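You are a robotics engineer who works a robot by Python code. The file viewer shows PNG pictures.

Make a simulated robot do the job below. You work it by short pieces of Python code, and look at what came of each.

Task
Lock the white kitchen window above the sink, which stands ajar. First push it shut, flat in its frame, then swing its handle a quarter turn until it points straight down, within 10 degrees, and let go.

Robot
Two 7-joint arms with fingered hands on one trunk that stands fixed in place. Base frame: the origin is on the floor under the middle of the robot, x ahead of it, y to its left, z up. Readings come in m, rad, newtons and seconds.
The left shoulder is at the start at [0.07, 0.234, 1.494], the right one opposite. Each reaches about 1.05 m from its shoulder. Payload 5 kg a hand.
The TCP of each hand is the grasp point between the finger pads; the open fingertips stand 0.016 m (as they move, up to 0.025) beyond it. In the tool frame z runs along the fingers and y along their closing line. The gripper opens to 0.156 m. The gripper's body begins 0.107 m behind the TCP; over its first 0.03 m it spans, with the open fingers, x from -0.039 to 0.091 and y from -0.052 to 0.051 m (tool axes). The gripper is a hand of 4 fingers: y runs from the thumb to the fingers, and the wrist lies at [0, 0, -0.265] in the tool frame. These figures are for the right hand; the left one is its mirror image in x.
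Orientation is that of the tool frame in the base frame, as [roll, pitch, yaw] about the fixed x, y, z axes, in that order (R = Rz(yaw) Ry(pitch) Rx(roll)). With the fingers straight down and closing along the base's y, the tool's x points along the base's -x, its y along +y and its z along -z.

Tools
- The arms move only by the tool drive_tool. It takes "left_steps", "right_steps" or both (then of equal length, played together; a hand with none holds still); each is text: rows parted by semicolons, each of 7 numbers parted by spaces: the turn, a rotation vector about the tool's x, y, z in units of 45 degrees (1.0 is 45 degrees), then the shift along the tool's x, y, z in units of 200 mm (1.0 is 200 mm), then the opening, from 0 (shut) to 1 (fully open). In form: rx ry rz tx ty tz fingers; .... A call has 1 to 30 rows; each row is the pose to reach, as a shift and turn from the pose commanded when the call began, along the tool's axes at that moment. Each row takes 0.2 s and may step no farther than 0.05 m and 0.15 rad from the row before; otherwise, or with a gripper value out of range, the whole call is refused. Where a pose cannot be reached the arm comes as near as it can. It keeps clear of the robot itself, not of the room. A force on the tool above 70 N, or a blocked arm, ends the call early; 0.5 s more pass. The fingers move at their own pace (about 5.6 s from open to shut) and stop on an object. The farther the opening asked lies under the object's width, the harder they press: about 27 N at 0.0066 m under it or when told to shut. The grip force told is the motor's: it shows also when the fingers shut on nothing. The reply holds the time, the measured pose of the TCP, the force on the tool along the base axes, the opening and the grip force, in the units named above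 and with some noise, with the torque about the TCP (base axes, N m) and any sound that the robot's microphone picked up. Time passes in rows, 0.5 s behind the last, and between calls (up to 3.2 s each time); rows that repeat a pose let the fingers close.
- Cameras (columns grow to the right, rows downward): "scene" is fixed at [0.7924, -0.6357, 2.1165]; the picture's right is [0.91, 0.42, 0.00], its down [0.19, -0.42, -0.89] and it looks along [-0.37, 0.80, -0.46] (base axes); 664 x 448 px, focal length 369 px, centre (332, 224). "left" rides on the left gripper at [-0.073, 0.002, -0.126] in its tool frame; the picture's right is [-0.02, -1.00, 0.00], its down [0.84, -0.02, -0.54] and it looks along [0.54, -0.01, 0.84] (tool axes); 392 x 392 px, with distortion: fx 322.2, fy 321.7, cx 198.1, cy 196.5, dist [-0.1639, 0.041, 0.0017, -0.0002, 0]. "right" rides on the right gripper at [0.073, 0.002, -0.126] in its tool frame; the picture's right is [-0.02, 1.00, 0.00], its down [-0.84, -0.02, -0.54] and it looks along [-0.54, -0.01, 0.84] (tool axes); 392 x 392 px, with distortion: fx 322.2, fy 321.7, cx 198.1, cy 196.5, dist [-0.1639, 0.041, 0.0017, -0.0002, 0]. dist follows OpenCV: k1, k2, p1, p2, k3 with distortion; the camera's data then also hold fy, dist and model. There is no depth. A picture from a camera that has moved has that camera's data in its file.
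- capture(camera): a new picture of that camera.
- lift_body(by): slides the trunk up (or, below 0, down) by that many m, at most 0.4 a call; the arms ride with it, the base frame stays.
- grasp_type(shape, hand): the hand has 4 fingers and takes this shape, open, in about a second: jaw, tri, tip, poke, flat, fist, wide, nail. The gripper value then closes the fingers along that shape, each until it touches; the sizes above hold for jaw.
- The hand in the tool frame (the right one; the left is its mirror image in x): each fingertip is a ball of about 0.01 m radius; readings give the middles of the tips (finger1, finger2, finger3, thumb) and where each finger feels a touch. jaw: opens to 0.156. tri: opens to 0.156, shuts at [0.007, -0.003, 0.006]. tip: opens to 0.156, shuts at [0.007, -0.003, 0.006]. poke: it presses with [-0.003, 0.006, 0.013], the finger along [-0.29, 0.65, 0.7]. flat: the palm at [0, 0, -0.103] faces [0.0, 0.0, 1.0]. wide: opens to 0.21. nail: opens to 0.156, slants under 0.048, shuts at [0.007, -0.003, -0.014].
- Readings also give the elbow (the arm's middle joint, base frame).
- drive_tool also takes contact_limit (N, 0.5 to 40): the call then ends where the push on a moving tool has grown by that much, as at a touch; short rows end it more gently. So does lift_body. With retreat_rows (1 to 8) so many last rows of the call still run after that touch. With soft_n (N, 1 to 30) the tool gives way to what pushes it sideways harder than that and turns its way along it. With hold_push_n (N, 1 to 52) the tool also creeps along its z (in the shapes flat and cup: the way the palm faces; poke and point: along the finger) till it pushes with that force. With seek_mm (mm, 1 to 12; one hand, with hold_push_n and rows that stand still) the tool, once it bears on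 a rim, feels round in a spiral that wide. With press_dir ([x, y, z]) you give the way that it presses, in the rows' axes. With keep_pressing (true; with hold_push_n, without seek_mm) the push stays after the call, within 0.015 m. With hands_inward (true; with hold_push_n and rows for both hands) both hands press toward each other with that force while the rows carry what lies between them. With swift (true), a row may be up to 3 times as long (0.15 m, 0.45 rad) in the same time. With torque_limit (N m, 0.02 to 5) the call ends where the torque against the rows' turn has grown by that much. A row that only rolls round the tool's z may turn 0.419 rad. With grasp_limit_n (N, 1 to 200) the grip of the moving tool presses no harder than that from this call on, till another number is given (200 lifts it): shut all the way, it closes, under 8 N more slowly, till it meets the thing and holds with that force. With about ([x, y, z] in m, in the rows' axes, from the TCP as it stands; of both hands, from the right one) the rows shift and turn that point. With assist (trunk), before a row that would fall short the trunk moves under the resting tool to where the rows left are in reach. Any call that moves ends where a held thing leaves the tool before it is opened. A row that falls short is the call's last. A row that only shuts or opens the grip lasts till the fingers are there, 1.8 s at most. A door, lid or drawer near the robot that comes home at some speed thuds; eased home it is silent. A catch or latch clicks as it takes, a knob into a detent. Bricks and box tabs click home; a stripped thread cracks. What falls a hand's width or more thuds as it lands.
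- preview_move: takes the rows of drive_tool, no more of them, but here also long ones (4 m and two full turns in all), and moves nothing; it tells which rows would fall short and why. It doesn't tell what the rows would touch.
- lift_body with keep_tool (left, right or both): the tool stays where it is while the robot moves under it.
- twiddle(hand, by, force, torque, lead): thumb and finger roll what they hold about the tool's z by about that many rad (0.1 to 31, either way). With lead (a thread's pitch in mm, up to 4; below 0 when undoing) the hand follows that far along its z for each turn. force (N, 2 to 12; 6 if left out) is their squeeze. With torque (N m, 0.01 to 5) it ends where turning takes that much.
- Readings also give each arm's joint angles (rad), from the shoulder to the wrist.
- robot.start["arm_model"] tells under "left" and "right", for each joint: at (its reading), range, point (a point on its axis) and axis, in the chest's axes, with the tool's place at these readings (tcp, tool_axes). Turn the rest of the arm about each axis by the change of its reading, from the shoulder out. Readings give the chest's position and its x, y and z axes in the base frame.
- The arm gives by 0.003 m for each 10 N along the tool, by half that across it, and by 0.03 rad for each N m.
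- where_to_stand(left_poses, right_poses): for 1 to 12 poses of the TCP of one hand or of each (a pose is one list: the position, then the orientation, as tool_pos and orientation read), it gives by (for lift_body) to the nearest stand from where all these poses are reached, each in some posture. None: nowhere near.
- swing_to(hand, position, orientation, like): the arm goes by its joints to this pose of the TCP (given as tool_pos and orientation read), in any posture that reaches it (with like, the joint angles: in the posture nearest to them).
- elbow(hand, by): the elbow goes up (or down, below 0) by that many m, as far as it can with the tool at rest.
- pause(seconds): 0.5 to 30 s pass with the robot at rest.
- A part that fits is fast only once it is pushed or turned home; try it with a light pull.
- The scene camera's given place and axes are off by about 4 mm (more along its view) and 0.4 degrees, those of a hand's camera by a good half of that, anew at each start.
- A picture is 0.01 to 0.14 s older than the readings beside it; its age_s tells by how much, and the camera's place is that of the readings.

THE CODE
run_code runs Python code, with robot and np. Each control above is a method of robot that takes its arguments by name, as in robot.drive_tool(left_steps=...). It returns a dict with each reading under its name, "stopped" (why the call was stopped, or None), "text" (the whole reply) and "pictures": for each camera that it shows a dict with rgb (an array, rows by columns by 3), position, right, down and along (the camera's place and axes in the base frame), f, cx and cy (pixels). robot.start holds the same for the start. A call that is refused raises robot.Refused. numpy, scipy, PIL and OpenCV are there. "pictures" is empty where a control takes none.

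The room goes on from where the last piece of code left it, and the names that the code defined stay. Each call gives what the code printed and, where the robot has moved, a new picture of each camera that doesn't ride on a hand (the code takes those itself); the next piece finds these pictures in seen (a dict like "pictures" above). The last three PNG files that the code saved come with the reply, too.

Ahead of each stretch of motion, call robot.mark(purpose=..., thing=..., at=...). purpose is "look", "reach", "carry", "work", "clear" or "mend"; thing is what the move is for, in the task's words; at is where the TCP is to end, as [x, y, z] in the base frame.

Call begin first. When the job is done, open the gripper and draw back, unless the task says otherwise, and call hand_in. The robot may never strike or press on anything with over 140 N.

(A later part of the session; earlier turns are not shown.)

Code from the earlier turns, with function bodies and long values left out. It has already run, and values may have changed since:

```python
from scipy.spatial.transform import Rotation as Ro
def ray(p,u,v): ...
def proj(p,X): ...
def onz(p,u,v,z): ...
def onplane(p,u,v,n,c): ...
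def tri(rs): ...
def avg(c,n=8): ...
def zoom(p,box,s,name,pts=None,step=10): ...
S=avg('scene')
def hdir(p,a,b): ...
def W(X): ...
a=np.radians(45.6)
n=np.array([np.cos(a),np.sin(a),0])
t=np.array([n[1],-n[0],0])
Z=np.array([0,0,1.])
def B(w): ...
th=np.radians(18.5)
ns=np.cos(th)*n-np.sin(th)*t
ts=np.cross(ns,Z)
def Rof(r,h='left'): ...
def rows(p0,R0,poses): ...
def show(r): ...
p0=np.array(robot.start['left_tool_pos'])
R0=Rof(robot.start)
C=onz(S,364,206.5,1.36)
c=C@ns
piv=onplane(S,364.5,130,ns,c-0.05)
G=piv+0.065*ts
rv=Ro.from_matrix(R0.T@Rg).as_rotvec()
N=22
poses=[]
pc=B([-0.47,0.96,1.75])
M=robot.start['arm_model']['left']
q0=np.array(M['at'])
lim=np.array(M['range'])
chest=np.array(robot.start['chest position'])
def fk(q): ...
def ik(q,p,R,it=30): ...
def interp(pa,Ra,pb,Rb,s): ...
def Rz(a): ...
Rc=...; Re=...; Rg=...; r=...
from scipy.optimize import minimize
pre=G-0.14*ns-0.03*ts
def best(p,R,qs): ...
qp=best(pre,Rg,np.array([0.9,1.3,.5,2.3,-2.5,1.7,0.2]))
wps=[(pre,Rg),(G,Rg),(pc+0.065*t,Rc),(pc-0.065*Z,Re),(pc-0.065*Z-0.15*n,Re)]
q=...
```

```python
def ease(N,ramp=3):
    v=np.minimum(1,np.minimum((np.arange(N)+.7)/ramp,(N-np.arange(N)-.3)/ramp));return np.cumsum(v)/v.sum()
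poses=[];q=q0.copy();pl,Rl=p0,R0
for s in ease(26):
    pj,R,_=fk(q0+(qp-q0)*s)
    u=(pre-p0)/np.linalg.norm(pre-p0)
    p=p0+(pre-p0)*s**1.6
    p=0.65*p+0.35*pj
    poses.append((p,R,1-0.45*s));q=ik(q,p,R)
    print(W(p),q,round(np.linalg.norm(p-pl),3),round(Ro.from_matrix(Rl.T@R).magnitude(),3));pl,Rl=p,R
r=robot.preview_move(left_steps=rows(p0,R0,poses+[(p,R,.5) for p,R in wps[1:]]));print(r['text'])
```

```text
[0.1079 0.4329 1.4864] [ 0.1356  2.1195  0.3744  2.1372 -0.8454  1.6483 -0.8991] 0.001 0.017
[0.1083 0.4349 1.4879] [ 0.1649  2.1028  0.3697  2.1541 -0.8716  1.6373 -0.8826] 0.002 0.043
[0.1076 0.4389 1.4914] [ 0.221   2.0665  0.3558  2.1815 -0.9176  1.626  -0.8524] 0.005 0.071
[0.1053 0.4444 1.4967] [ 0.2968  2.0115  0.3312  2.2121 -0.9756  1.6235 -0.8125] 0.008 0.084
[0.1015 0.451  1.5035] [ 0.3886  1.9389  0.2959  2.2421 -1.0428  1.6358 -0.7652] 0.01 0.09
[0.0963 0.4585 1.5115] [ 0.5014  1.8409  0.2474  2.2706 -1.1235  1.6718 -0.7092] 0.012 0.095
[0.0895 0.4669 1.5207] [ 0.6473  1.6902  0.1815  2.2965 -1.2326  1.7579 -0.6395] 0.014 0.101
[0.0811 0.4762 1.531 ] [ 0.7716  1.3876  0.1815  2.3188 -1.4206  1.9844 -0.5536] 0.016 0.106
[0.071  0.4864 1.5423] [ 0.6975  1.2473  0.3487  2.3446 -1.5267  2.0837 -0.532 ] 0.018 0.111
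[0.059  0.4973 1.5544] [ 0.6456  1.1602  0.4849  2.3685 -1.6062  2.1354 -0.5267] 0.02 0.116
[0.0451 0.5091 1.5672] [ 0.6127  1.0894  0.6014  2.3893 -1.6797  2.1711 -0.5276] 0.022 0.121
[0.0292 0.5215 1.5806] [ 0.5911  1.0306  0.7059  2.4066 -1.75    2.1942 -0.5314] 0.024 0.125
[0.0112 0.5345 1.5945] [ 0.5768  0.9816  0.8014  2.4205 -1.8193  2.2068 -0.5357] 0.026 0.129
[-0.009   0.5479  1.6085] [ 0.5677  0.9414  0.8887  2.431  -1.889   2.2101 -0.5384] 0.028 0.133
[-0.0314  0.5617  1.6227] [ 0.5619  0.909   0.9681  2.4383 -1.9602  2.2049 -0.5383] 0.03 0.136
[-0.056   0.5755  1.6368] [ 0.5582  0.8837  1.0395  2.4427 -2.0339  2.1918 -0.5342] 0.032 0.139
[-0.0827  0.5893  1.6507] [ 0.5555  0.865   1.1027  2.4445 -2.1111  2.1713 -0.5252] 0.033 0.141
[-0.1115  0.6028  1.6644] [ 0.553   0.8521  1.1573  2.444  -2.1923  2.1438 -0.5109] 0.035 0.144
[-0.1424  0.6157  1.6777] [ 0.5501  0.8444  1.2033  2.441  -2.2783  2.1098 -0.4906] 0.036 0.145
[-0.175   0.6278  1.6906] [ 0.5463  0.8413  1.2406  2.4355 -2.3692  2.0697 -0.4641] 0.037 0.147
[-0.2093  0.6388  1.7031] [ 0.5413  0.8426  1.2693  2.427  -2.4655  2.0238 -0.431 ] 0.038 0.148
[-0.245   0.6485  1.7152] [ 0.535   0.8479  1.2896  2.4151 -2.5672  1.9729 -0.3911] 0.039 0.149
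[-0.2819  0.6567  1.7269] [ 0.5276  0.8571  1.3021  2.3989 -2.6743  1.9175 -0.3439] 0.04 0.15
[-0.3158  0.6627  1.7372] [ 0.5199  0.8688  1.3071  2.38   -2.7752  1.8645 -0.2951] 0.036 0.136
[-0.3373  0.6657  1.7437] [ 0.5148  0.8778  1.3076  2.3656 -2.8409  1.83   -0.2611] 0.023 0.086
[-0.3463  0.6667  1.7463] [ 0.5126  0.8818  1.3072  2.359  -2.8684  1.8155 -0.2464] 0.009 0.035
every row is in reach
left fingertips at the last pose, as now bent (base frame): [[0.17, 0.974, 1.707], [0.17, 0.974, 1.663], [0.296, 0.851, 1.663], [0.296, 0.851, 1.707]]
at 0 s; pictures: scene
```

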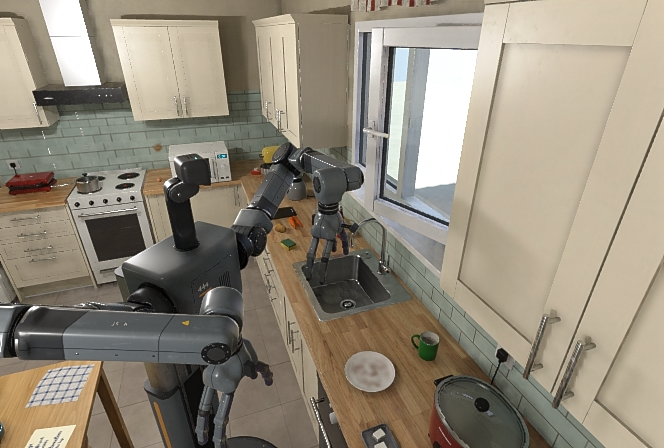

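```python
def path(s):
    pj,R,_=fk(q0+(qp-q0)*s); pj=pj+(1-s)*(p0-fk(q0)[0])
    return 0.65*(p0+(pre-p0)*s**1.6)+0.35*pj,R
ss=np.linspace(0,1,200);PP=[path(s) for s in ss]
al=np.r_[0,np.cumsum([Ro.from_matrix(a[1].T@b[1]).magnitude() for a,b in zip(PP,PP[1:])])];al/=al[-1]
poses=[(*path(np.interp(e,al,ss)),1-0.3*e) for e in ease(26)]
print(robot.preview_move(left_steps=rows(p0,R0,poses+[(p,R,.5) for p,R in wps[1:]]))['text'])
robot.mark(purpose='reach',thing='window handle',at=[float(x) for x in G])
r=robot.drive_tool(left_steps=rows(p0,R0,poses));show(r)
cp,cR=poses[-1][:2]
L1=avg('left',4)
zoom(L1,(0,0,392,392),3,'a.png',step=20)
```

```text
every row is in reach
left fingertips at the last pose, as now bent (base frame): [[0.17, 0.974, 1.707], [0.17, 0.974, 1.663], [0.296, 0.851, 1.663], [0.296, 0.851, 1.707]]
{'stopped': None, 'time': 5.9, 'left_tool_pos': [0.2164, 0.7183, 1.7451], 'left_orientation': [-1.569, -0.001, -0.451], 'left_force': [-0.4, 0.3, 0.0], 'left_torque': [-0.02, -0.01, 0.0], 'left_opening': 0.1082, 'left_grip_force': 0.1, 'left_shape': 'jaw', 'left_fingertips': [[-0.0224, 0.0645, 0.0062], [0.0224, 0.064, 0.0062], [0.0222, -0.0645, 0.0058], [-0.0219, -0.0635, 0.0053]], 'left_joint angles': [-0.138, 0.984, 1.749, 2.307, -2.585, 1.71, 0.073], 'left_elbow': [0.0383, 0.5444, 1.33], "left joints allow a turn about the tool's z of": [3.491, -3.142], 'trunk travel left (down, up)': [-0.88, 0.06], 'chest position': [0.0013, -0.0001, 1.4933], 'chest axes': [[1.0, 0.0, 0.0], [0.0, 1.0, -0.0001], [0.0, 0.0001, 1.0]]}
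at 6 s; pictures: scene, a.png
```

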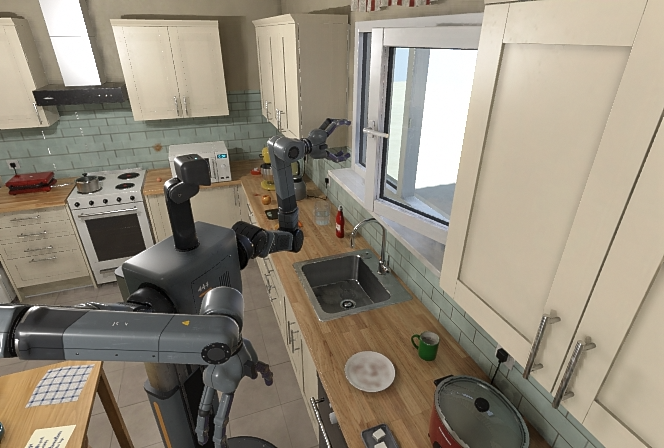

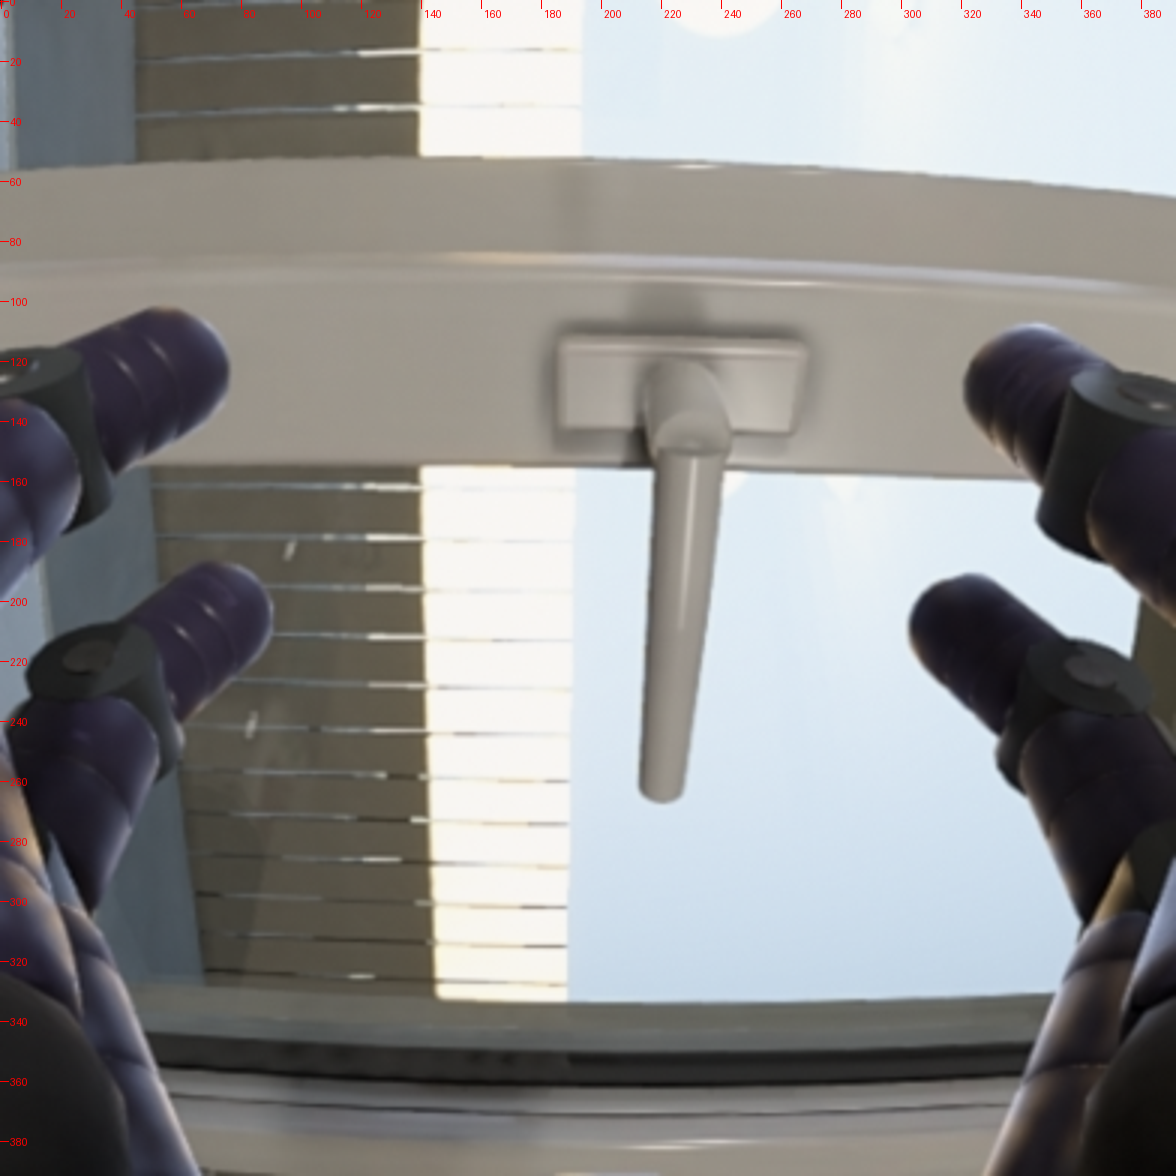

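```python
S1=avg('scene',6)
print({k:v for k,v in L1.items() if k!='rgb'})
pairs=dict(tip=((386.3,135.3),(220,263)),neck_end=((364.5,130),(230,143)),rose_tr=((372.3,120.7),(263,143.5)),rose_br=((371.3,137),(186,142)),rose_tl=((368.3,119.8),(267.5,116)),rose_bl=((367.3,136),(186,115)))
T={}
for k,(a_,b_) in pairs.items():
    X,e=tri([ray(S1,*a_),ray(L1,*b_)]);T[k]=X;print(k,X,W(X),e,'sash',X@ts,X@ns)
def vline(p1,a,p2,b):
    o1,d1=ray(p1,*a);o2,d2=ray(p2,*b);s=np.linalg.solve(np.c_[d1[:2],-d2[:2]],(o2-o1)[:2]);return o1+d1*s[0]
for k,a_,b_ in [('stile outer',(367.6,120),(200,92)),('stile inner',(377.4,120),(200,154.5))]:
    X=vline(S1,a_,L1,b_);T[k]=X;print(k,W(X),X@ts,X@ns)
zoom(L1,(160,80,290,280),6,'a.png');zoom(L1,(60,310,340,392),4,'b.png');zoom(S1,(352,112,402,152),22,'c.png',step=5)
```

```text
{'position': array([0.0956, 0.6368, 1.7441]), 'right': array([-0.0235,  0.0109,  0.9997]), 'down': array([ 0.5164, -0.856 ,  0.0214]), 'along': array([0.856 , 0.5167, 0.0145]), 'f': 322.2, 'cx': 198.1, 'cy': 196.5, 'fy': 321.7, 'dist': array([-0.1639,  0.041 ,  0.0017, -0.0002,  0.    ]), 'model': 'radial', 'age_s': 0.047}
tip [0.3828 0.7375 1.7677] [-0.2425  0.7947  1.7677] [0.0025, 0.0025] sash 0.022239483180718257 0.8306150945792353
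neck_end [0.2738 0.7892 1.7668] [-0.3566  0.7554  1.7668] [0.003, 0.003] sash -0.09846945322237353 0.8295584618760544
rose_tr [0.2979 0.8114 1.7999] [-0.3549  0.7882  1.7999] [0.001, 0.001] sash -0.08642078688912228 0.8600879194821598
rose_br [0.2977 0.8101 1.735 ] [-0.3541  0.7871  1.735 ] [0.0021, 0.0021] sash -0.08607326682669458 0.858811943364649
rose_tl [0.2767 0.822  1.8001] [-0.3774  0.7809  1.8001] [0.0015, 0.0015] sash -0.11009369428952144 0.8602702026008501
rose_bl [0.2766 0.8198 1.7348] [-0.376   0.7792  1.7348] [0.0022, 0.0022] sash -0.1093088722218448 0.8582810966774909
stile outer [-0.3951  0.7869  1.794 ] -0.12494827381136539 0.8715964706626559
stile inner [-0.3424  0.805   1.8029] -0.06927172659732478 0.8720752091595332
at 6 s; pictures: a.png, b.png, c.png
```

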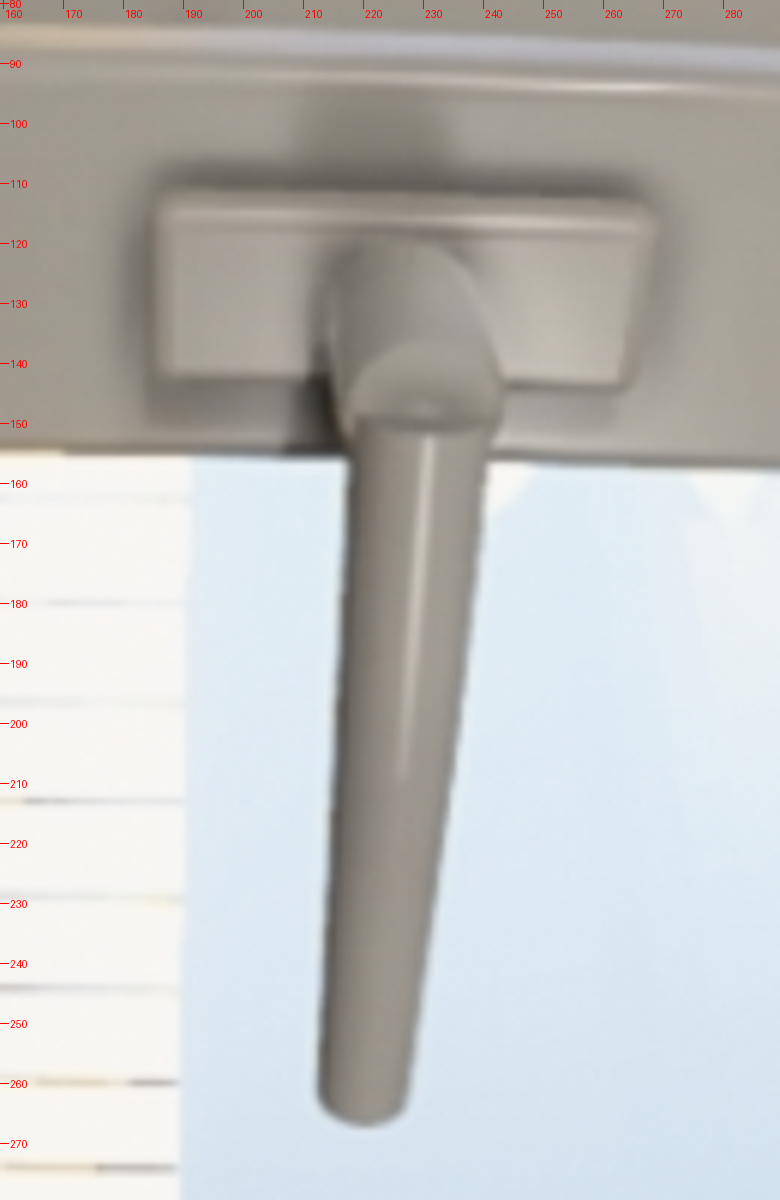

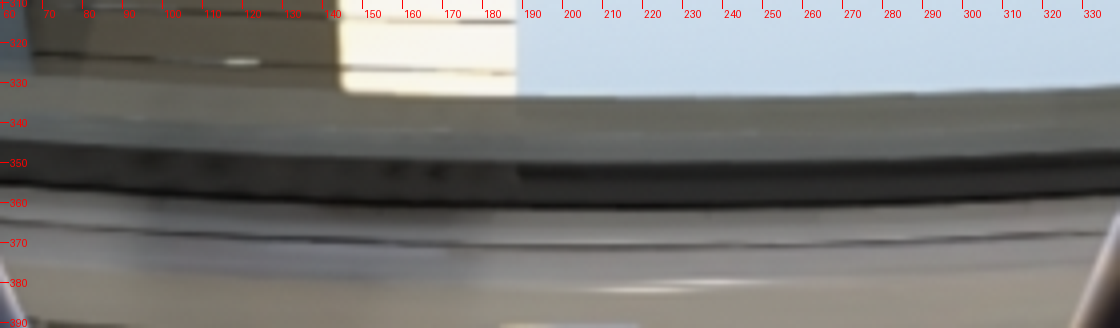

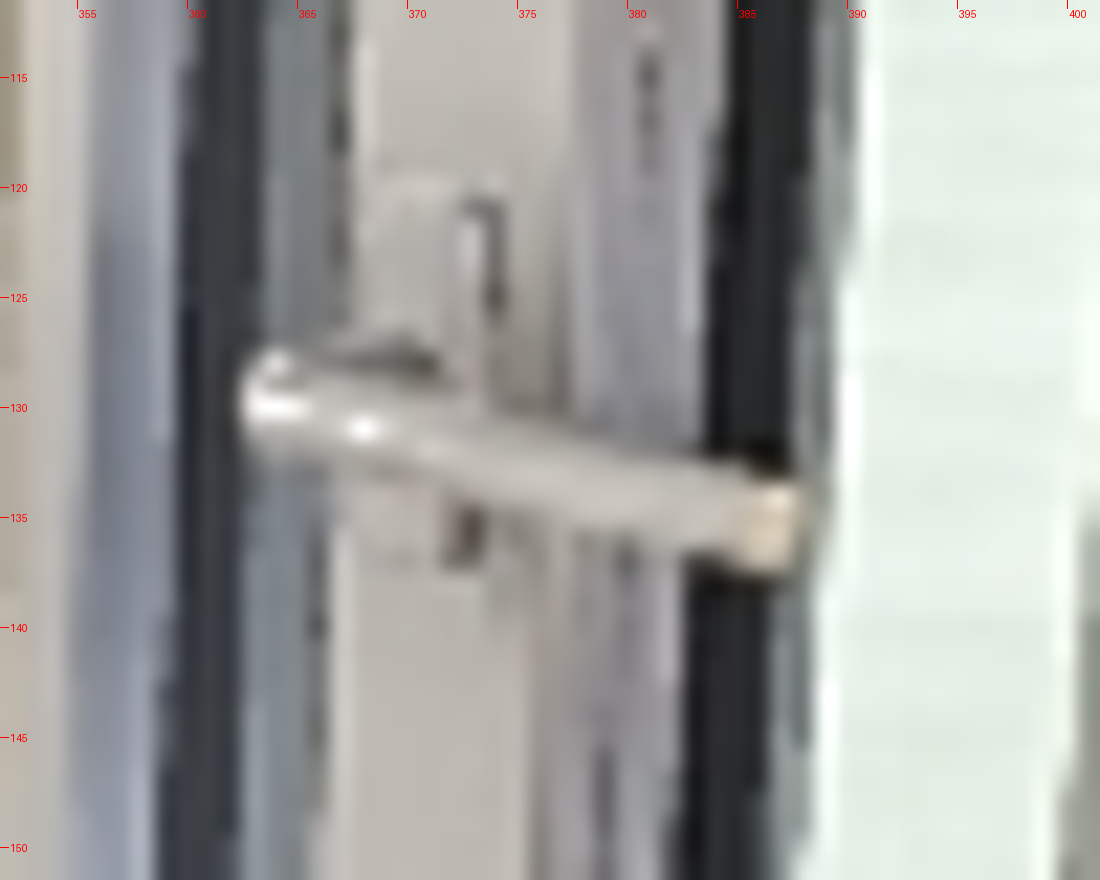

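```python
pm=np.array(r['left_tool_pos']);Rm=Rof(r)
tips=np.array([pm+Rm@np.array(f) for f in r['left_fingertips']])
print(proj(S1,tips),proj(L1,tips))
zoom(S1,(310,108,370,170),18,'a.png',pts=proj(S1,np.vstack([tips,L1['position']])),step=5)
zoom(L1,(0,60,392,260),3,'b.png',pts=proj(L1,tips),step=20)
X=onplane(L1,220,382,ns,0.872);print('far stile inner',W(X),X@ts)
for nm,q in dict(bl=(364,206.5),tl=(371.5,27),br=(444,244.5),tr=(482,25.3)).items():
    X=onplane(S1,*q,ns,0.872);print(nm,W(X),X@ts)
for q in [(229,160),(226,200),(220,260),(229.5,148)]:
    X=onplane(L1,*q,ns,0.831);print(q,X@ts,X[2])
X=onplane(L1,225,129,ns,0.859);print('rose centre',X@ts,X[2])
print('dia',np.linalg.norm(onplane(L1,215.5,200,ns,0.831)-onplane(L1,236,200,ns,0.831)))
zoom(S1,(320,130,460,280),7,'c.png')
```

```text
[[341.8597 151.2856]
 [349.0503 153.6054]
 [349.5767 121.39  ]
 [342.1013 119.8329]] [[ 52.7126 127.5069]
 [ 71.2971 209.442 ]
 [319.3918 214.7856]
 [338.8563 135.9573]]
far stile inner [0.0477 0.9355 1.7945] 0.3420848444238536
bl [-0.3944  0.7875  1.3993] -0.12414654241851554
tl [-0.3964  0.7869  2.1346] -0.12624869026245178
br [0.0252 0.928  1.3978] 0.3183903749958807
tr [0.0325 0.9304 2.1349] 0.32604348829328256
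(229, 160) -0.08493350853916176 1.7701274378913805
(226, 200) -0.04891714527365575 1.7704529606088741
(220, 260) 0.017886185431284077 1.769917008011226
(229.5, 148) -0.09476999077633592 1.7697652030238606
rose centre -0.09877320312996628 1.7682357877554717
dia 0.016599845608284453
at 6 s; pictures: a.png, b.png, c.png
```

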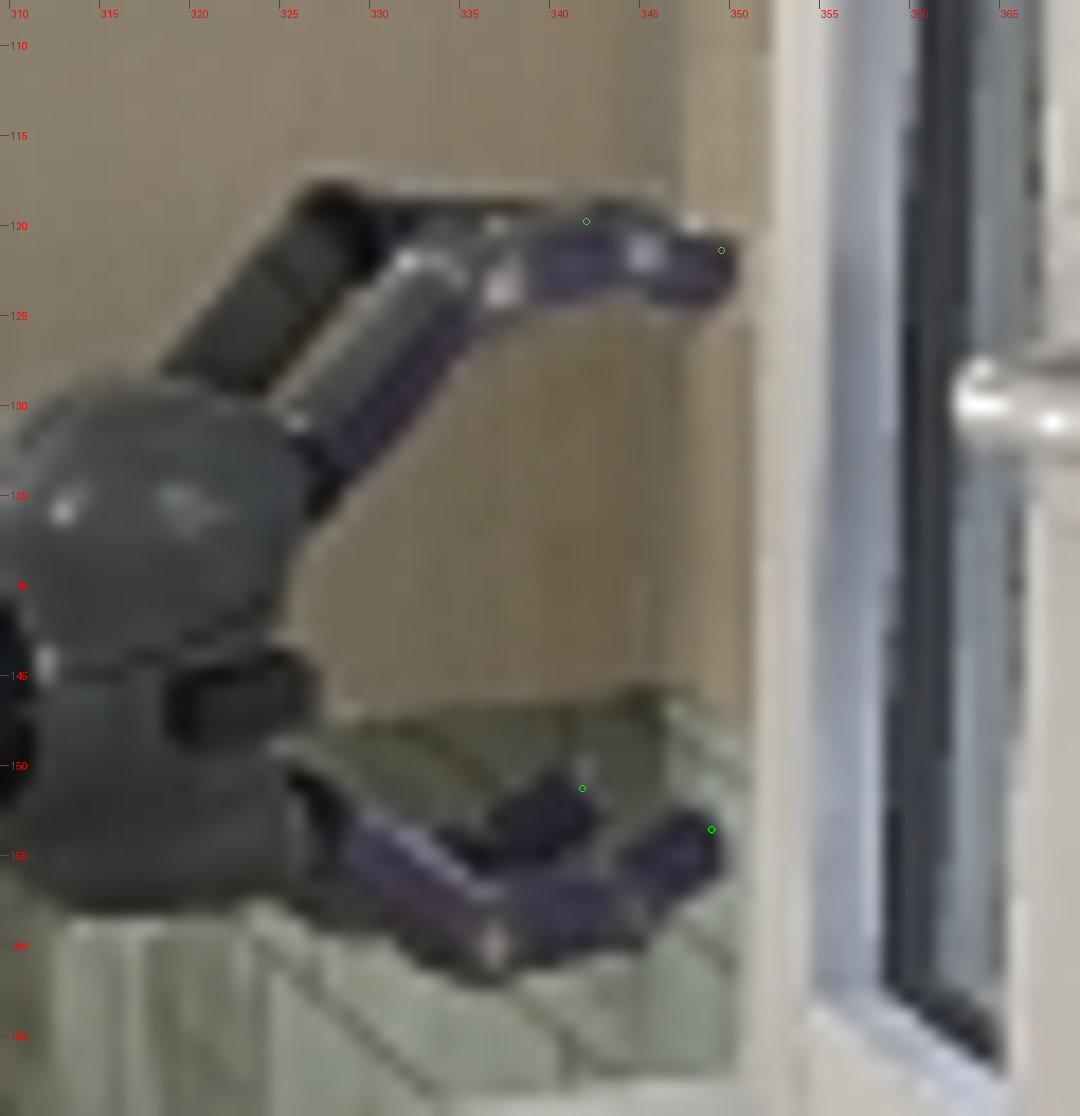

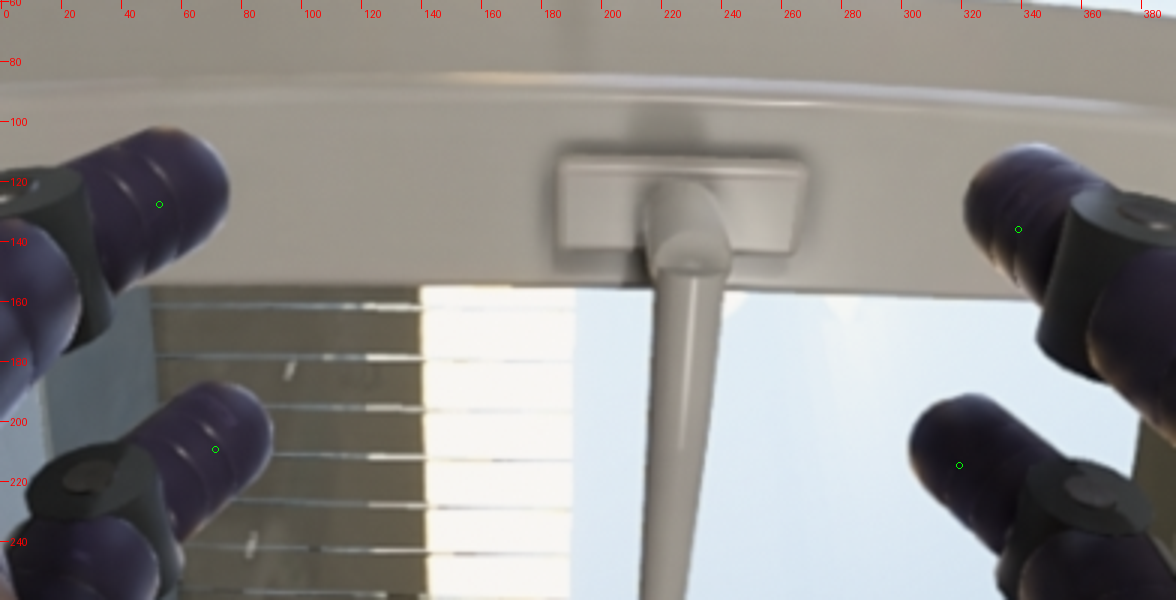

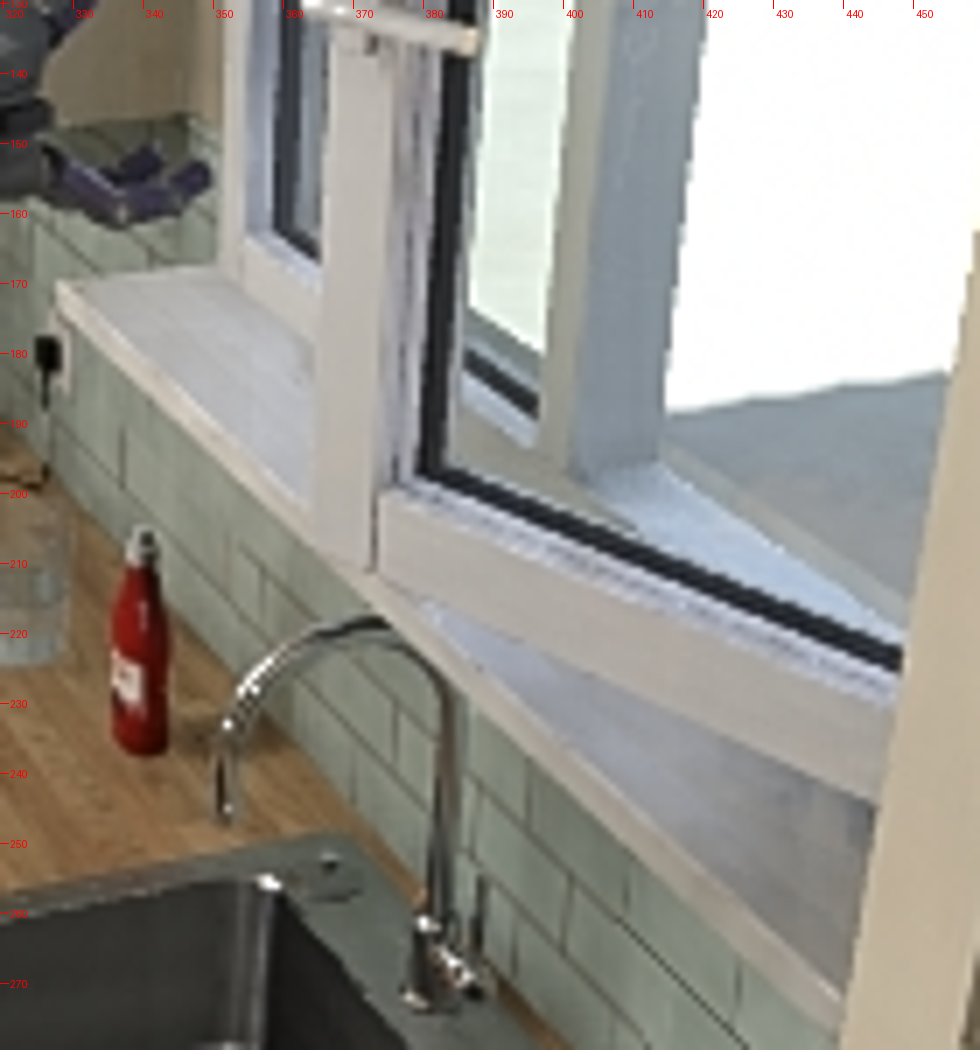

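```python
def fixS(p): p=dict(p);p['cx']=332-1.6;p['cy']=224+1.2;return p
def fixL(p): p=dict(p);p['cx']=198.1+1.5;p['cy']=196.5-2.5;return p
Sc,Lc=fixS(S1),fixL(L1)
print('sill',hdir(Sc,(328.5,170),(439,272)),'counter',hdir(Sc,(270,262),(349,447)),'top',hdir(Sc,(355,21.5),(483,11.7)))
print('sash bottom',hdir(Sc,(373.5,211),(444,244.5)),hdir(Sc,(383,196.5),(448,222.5)))
for k,(a_,b_) in pairs.items():
    X,e=tri([ray(Sc,*a_),ray(Lc,*b_)]);T[k]=X;print(k,W(X),e,'sash',round(X@ts,4),round(X@ns,4))
for k,a_,b_ in [('stile outer',(367.6,120),(200,92)),('stile inner',(377.4,120),(200,154.5))]:
    X=vline(Sc,a_,Lc,b_);T[k]=X;print(k,W(X),X@ts,X@ns)
cs=T['stile inner']@ns
X=onplane(Lc,220,382,ns,cs);print('far stile inner',W(X),X@ts,'outer',W(X+0.058*ts))
# subpixel edges
g=Sc['rgb'].astype(float).mean(2)
def edge(a,b,w=2.5):
    out=[]
    for u in range(int(a[0]),int(b[0])):
        v0=a[1]+(b[1]-a[1])*(u-a[0])/(b[0]-a[0]);vs=np.arange(int(round(v0-w)),int(round(v0+w))+1)
        d=np.abs(np.diff(g[vs,u]))**2;out.append((u,(d*(vs[:-1]+.5)).sum()/d.sum()))
    out=np.array(out);c=np.polyfit(out[:,0],out[:,1],1);return (a[0],np.polyval(c,a[0])),(b[0],np.polyval(c,b[0])),np.std(np.polyval(c,out[:,0])-out[:,1])
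for nm,a_,b_ in [('gasket top',(385,197.5),(446,222)),('gasket low',(382,199),(446,225.5)),('bottom',(405,226),(442,243.5)),('sill low',(332,176),(360,204)),('sill low',(388,230),(436,275))]:
    e=edge(a_,b_,2);print(nm,e,hdir(Sc,e[0],e[1])[1])
for c in [0.96,0.98,1.0]: print(c,'mullion',W(onplane(Sc,401,197,n,c)),W(onplane(Sc,409,122,n,c)))
```

```text
sill (array([ 0.7045, -0.7097, -0.    ]), np.float64(-45.21314508901737)) counter (array([ 0.7169, -0.6972, -0.    ]), np.float64(-44.20477223718841)) top (array([ 0.6809, -0.7324,  0.    ]), np.float64(-47.08833353770038))
sash bottom (array([ 0.8946, -0.447 , -0.    ]), np.float64(-26.549182291757074)) (array([ 0.9096, -0.4154, -0.    ]), np.float64(-24.545561429033903))
tip [-0.2384  0.7994  1.7698] [0.0005, 0.0005] sash 0.0276 0.8337
neck_end [-0.3548  0.7621  1.7689] [0.0005, 0.0005] sash -0.0947 0.8353
rose_tr [-0.3528  0.7949  1.8023] [0.0013, 0.0013] sash -0.0823 0.8657
rose_br [-0.3522  0.7935  1.7366] [0.001, 0.001] sash -0.0823 0.8643
rose_tl [-0.376   0.788   1.8027] [0.0006, 0.0006] sash -0.1065 0.8666
rose_bl [-0.3747  0.7861  1.7364] [0.0009, 0.0009] sash -0.1059 0.8644
stile outer [-0.3934  0.7932  1.7988] -0.12140109440045706 0.8770694762161128
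stile inner [-0.3395  0.8104  1.8078] -0.06476364249301614 0.8762339576595131
far stile inner [0.0636 0.9453 1.7935] 0.36024345972982424 outer [0.1186 0.9637 1.7935]
gasket top ((385, np.float64(196.94748601478696)), (446, np.float64(221.1376760942365)), np.float64(0.2557822999165686)) -24.334005693543865
gasket low ((382, np.float64(198.72908905569724)), (446, np.float64(225.21957202575737)), np.float64(0.15650619940314298)) -25.133125760825582
bottom ((405, np.float64(226.06000543860574)), (442, np.float64(243.37905805876562)), np.float64(0.1385877567391001)) -26.01796532639456
sill low ((332, np.float64(177.56775612233264)), (360, np.float64(204.15808397309047)), np.float64(0.11878163821700896)) -45.172179782873144
sill low ((388, np.float64(230.68536401622563)), (436, np.float64(275.82595975454524)), np.float64(0.14886139684426983)) -44.93235317742599
0.96 mullion [-0.3474  0.96    1.446 ] [-0.3411  0.96    1.7886]
0.98 mullion [-0.379   0.98    1.4304] [-0.3725  0.98    1.781 ]
1.0 mullion [-0.4106  1.      1.4148] [-0.404   1.      1.7733]
at 6 s; pictures: none, as the robot has not moved
```

```python
G=-0.0245*ts+0.829*ns+1.7695*Z
print(G,W(G),(G-cp)@ts,(G-cp)@ns)
d=G-cp;poses=[]
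for s in ease(12):
    lat=1-(1-s)**1.7
    poses.append((cp+(d@ns)*ns*s+(d-(d@ns)*ns)*lat,Rg,0.7-0.38*s))
robot.mark(purpose='reach',thing='window handle',at=[float(x) for x in G])
r=robot.drive_tool(left_steps=rows(cp,cR,poses));show(r);cp,cR=poses[-1][:2]
L2=fixL(avg('left',4));S2=fixS(avg('scene',4))
pm=np.array(r['left_tool_pos']);Rm=Rof(r);tips=np.array([pm+Rm@np.array(f) for f in r['left_fingertips']])
pts=np.array([T[k] for k in pairs])
zoom(L2,(0,0,392,392),3,'a.png',pts=proj(L2,np.vstack([pts,tips])),step=20);zoom(S2,(340,105,400,160),16,'b.png',pts=proj(S2,tips),step=5)
```

```text
[0.3401 0.7564 1.7695] [-0.2863  0.7784  1.7695] 0.09232073280832065 0.0868715225537132
{'stopped': None, 'time': 8.7, 'left_tool_pos': [0.3387, 0.7575, 1.7668], 'left_orientation': [-1.569, 0.0, -0.451], 'left_force': [-0.2, -0.1, 0.0], 'left_torque': [0.0, -0.02, -0.02], 'left_opening': 0.0487, 'left_grip_force': 0.1, 'left_shape': 'jaw', 'left_fingertips': [[-0.0217, 0.0344, 0.0068], [0.0229, 0.0334, 0.0067], [0.0221, -0.0336, 0.0073], [-0.0221, -0.0346, 0.0059]], 'left_joint angles': [-0.23, 1.152, 1.51, 2.112, -2.735, 1.56, 0.309], 'left_elbow': [0.0455, 0.5651, 1.3814], "left joints allow a turn about the tool's z of": [3.491, -2.793], 'trunk travel left (down, up)': [-0.88, 0.06], 'chest position': [0.0013, -0.0, 1.4931], 'chest axes': [[1.0, 0.0, -0.0001], [0.0, 1.0, -0.0001], [0.0001, 0.0001, 1.0]]}
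at 9 s; pictures: scene, a.png, b.png
```

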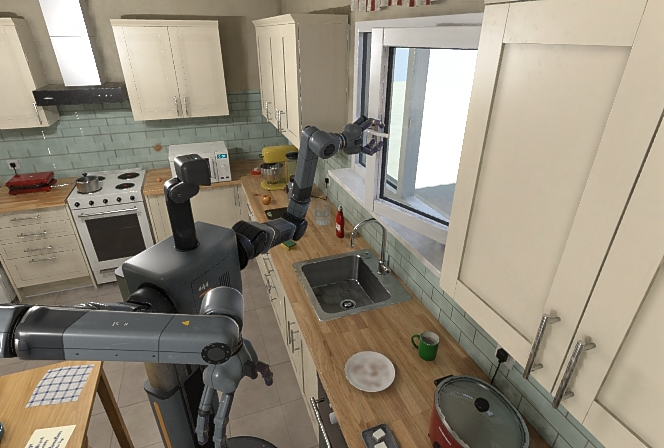

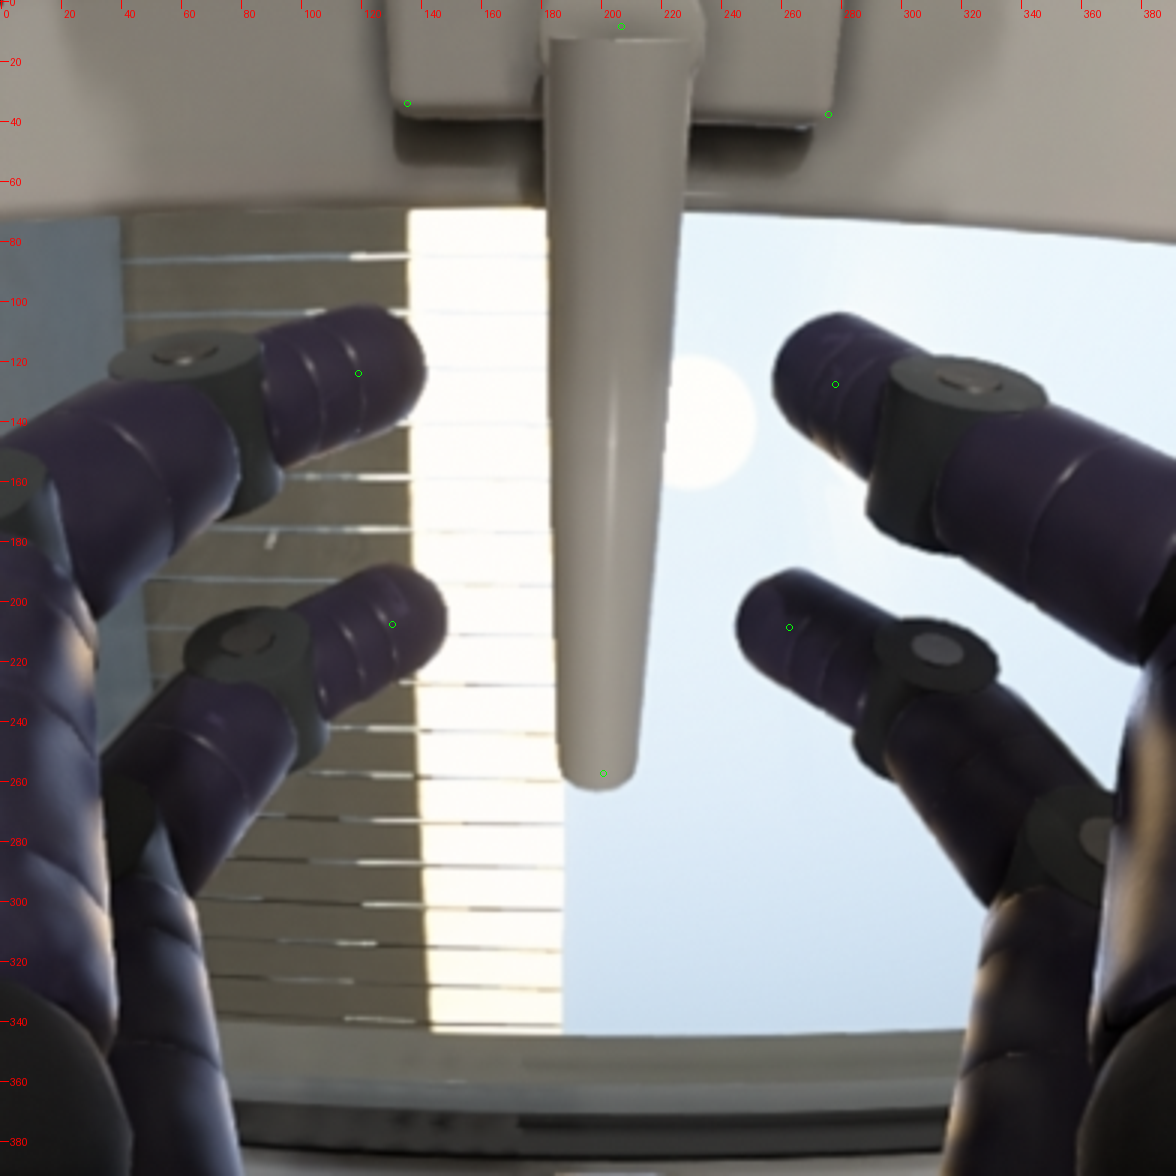

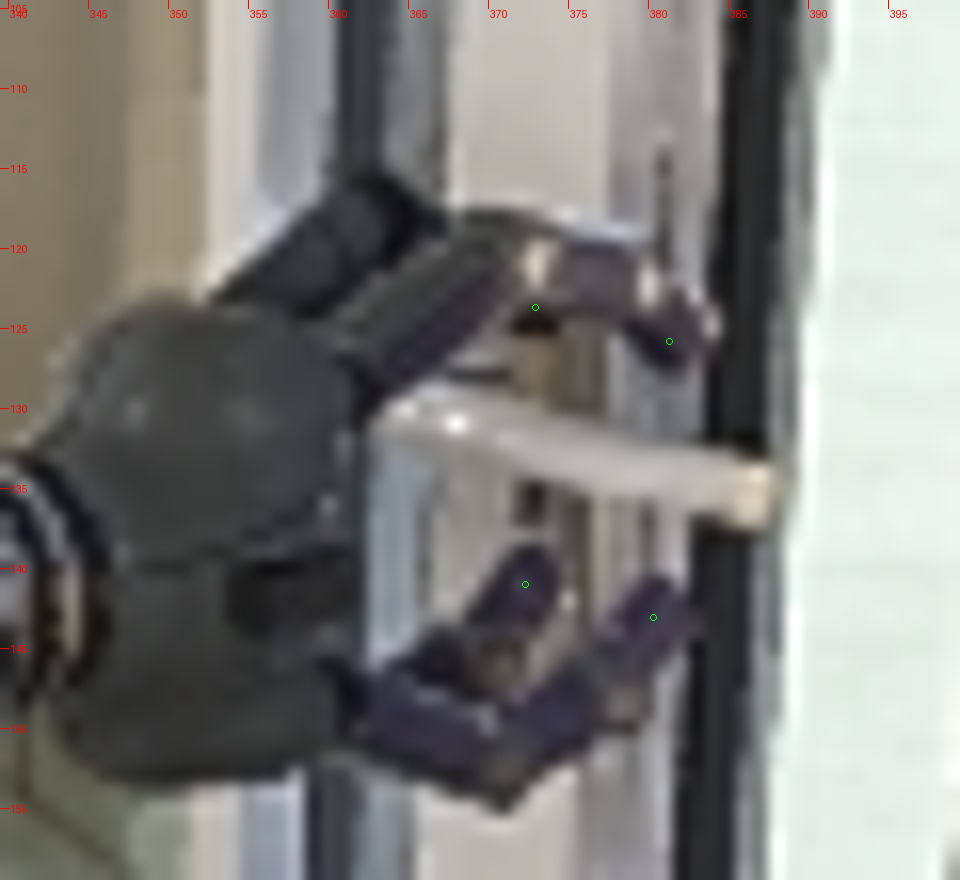

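```python
for k,a_,b_ in [('junction front',(230,151.3),(206,13)),('tip centre',(220,260.5),(198.5,253.5)),('rose br',(186,142),(131,38.5)),('rose tr',(263.5,144),(276,42))]:
    X,e=tri([ray(Lc,*a_),ray(L2,*b_)]);print(k,round(X@ts,4),round(X@ns,4),round(X[2],4),e,'tool',Rm.T@(X-pm))
X=vline(Lc,(200,154.5),L2,(200,69.5));print('stile',X@ts,X@ns)
for c in [0.832,0.836,0.840]:
    a1,b1=onplane(Lc,215.5,200,ns,c),onplane(Lc,236,200,ns,c);a2,b2=onplane(L2,182.7,125,ns,c),onplane(L2,222.7,125,ns,c)
    print(c,np.linalg.norm(a1-b1),np.linalg.norm(a2-b2),(a1+b1)[2]/2,(a2+b2)[2]/2)
print('tips',tips@ns,tips@ts,tips[:,2].mean())
for nm,a_,b_ in [('gasket near',(220,361.5),(220,381.5)),('gasket far',(220,350.5),(220,370.5)),('outer',(220,333.3),(220,344.5))]:
    X=vline(Lc,a_,L2,b_);print(nm,X@ts,X@ns,W(X))
```

```text
junction front -0.0935 0.8237 1.7685 [0.0, 0.0] tool [-0.0673 -0.0017 -0.0056]
tip centre 0.0204 0.8293 1.7685 [0.0002, 0.0002] tool [ 0.0466 -0.0017 -0.0001]
rose br -0.0804 0.8668 1.7348 [0.0009, 0.0009] tool [-0.0542  0.0321  0.0374]
rose tr -0.08 0.8691 1.803 [0.0006, 0.0006] tool [-0.0537 -0.0361  0.0399]
stile -0.06283495985621736 0.8801950177771918
0.832 0.016755594498479236 0.016708560138466246 1.7693351173940746 1.7686524279893212
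0.836 0.017063880347483934 0.017232457822865095 1.7697994178157201 1.768723052974245
0.84 0.01737216619648885 0.01775635550726394 1.7702637182373655 1.7687936779591689
tips [0.8362 0.8361 0.8366 0.8352] [-0.0479 -0.0033 -0.0041 -0.0483] 1.766911990313568
gasket near 0.4668703578294385 0.9726198737636768 [0.1341 1.0705 1.8051]
gasket far 0.3884539275410818 0.953230941689361 [0.0659 1.0272 1.7989]
outer 0.5439790370699044 1.0930477864245578 [0.169  1.2092 1.8159]
at 9 s; pictures: none, as the robot has not moved
```

```python
G2=cp-0.0035*ns+0.0017*Z
poses=[(cp+(G2-cp)*s,cR,g_) for s,g_ in [(0.4,.27),(0.8,.22),(1,.18),(1,0),(1,0)]]
robot.mark(purpose='reach',thing='window handle',at=[float(x) for x in G2])
r=robot.drive_tool(left_steps=rows(cp,cR,poses));show(r);cp,cR=poses[-1][:2]
L3=fixL(avg('left',3));rg=r
zoom(L3,(0,0,392,392),3,'a.png',step=20)
```

```text
{'stopped': None, 'time': 11.1, 'left_tool_pos': [0.3381, 0.7554, 1.7712], 'left_orientation': [-1.571, -0.001, -0.453], 'left_force': [0.8, -1.4, 0.2], 'left_mean force': [-0.47, -0.76, 0.17], 'left_torque': [-0.07, -0.07, -0.08], 'left_opening': 0.0228, 'left_grip_force': 27.2, 'left_shape': 'jaw', 'left_fingertips': [[-0.0224, 0.0144, 0.0034], [0.0215, 0.0139, 0.004], [0.0221, -0.0131, 0.0031], [-0.0219, -0.0141, 0.0023]], 'left_touch': [[-0.0217, 0.0082, 0.0052], [0.0212, 0.0081, 0.0059], [0.0216, -0.0074, 0.006], [-0.0214, -0.0084, 0.0042]], 'left_joint angles': [-0.225, 1.157, 1.513, 2.117, -2.73, 1.574, 0.307], 'left_elbow': [0.049, 0.5698, 1.3852], "left joints allow a turn about the tool's z of": [3.491, -2.793], 'trunk travel left (down, up)': [-0.88, 0.06], 'chest position': [0.0015, 0.0002, 1.4931], 'chest axes': [[1.0, 0.0, -0.0002], [0.0, 1.0, -0.0003], [0.0002, 0.0003, 1.0]]}
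at 11 s; pictures: scene, a.png
```

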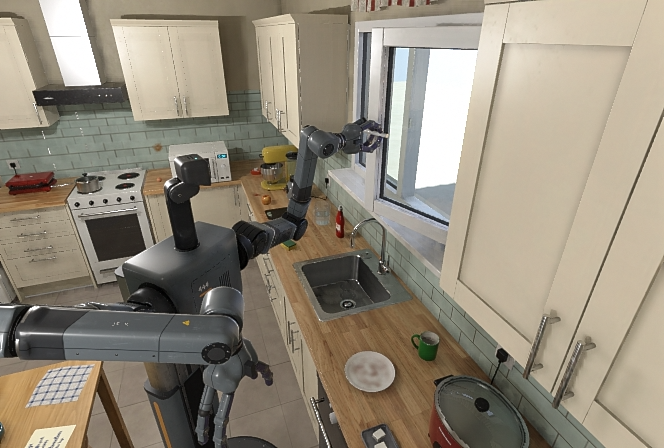

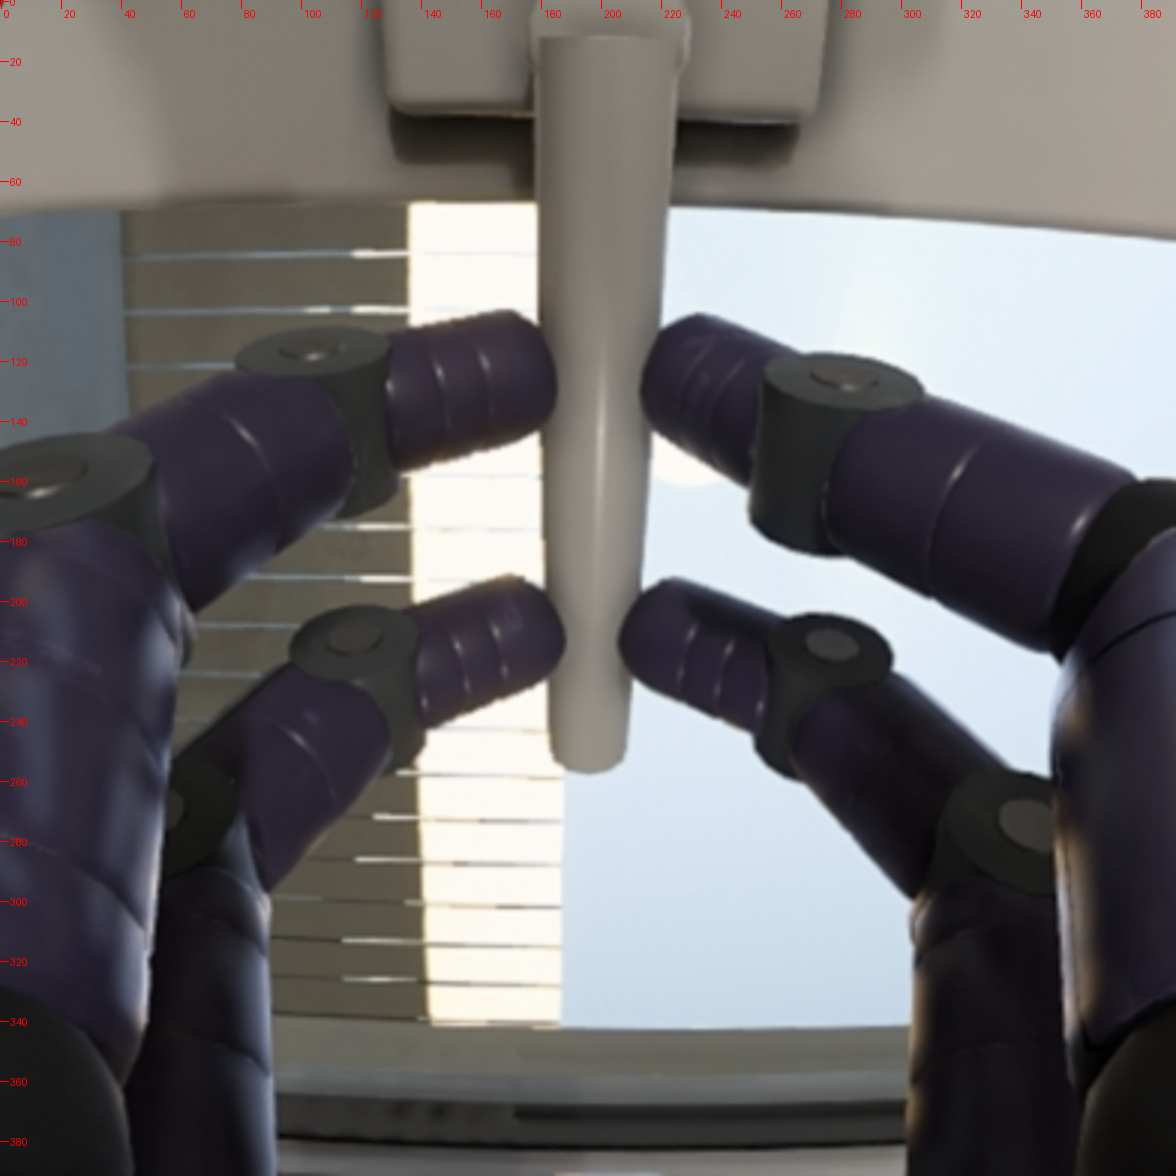

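```python
H=B([0.113,0.98,0])
def arc(p,R,ang,H):
    Q=Rz(-np.radians(ang));return H+Q@(p-H),Q@R
pg,Rgr=cp.copy(),cR.copy()
poses=[(*arc(pg,Rgr,13.5*s,H),0) for s in ease(13)]
robot.mark(purpose='work',thing='window',at=[float(x) for x in arc(pg,Rgr,18.8,H)[0]])
r=robot.drive_tool(left_steps=rows(cp,cR,poses),soft_n=5);show(r);print(r['text'][:300]);cp,cR=poses[-1][:2]
pm=np.array(r['left_tool_pos']);Rm=Rof(r)
print('cmd',W(cp),'meas',W(pm),'F',W(np.array(r['left_force'])),'drot',np.degrees(Ro.from_matrix(cR.T@Rm).as_rotvec()))
L4=fixL(avg('left',3));S4=fixS(avg('scene',4))
zoom(L4,(0,0,392,392),3,'a.png',step=20);zoom(S4,(340,0,500,280),4,'b.png',step=20)
```

```text
{'stopped': None, 'time': 14.0, 'left_tool_pos': [0.3828, 0.8501, 1.7701], 'left_orientation': [-1.579, -0.004, -0.689], 'left_force': [2.3, -3.0, -0.6], 'left_torque': [-0.1, -0.04, -0.15], 'left_opening': 0.0222, 'left_grip_force': 27.1, 'left_shape': 'jaw', 'left_fingertips': [[-0.0216, 0.015, 0.0026], [0.0215, 0.0139, 0.004], [0.0221, -0.0131, 0.0031], [-0.0219, -0.0141, 0.0023]], 'left_touch': [[-0.0225, 0.0077, 0.0053], [0.0222, 0.0087, 0.0056], [0.0219, -0.0059, 0.006], [-0.0219, -0.0082, 0.0052]], 'left_joint angles': [-0.161, 1.161, 1.475, 1.77, -2.473, 1.251, 0.066], 'left_elbow': [0.0549, 0.5656, 1.3856], "left joints allow a turn about the tool's z of": [3.316, -3.316], 'trunk travel left (down, up)': [-0.88, 0.06], 'chest position': [0.0016, -0.0001, 1.4935], 'chest axes': [[1.0, -0.0001, -0.0011], [0.0001, 1.0, -0.0004], [0.0011, 0.0004, 1.0]]}
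time: 14.0
left_tool_pos: [0.3828, 0.8501, 1.7701]
left_orientation: [-1.579, -0.004, -0.689]
left_force: [2.3, -3.0, -0.6]
left_torque: [-0.1, -0.04, -0.15]
left_opening: 0.0222
left_grip_force: 27.1
left_shape: jaw
left_fingertips: [[-0.0216, 0.015, 0.0026], [0.0215, 0.0139, 0.004], [0.0221, -0.01
cmd [-0.322   0.8737  1.7712] meas [-0.3213  0.8752  1.7701] F [ 3.7423 -0.5342 -0.6   ] drot [-0.4702  0.0777 -0.2289]
at 14 s; pictures: scene, a.png, b.png
```

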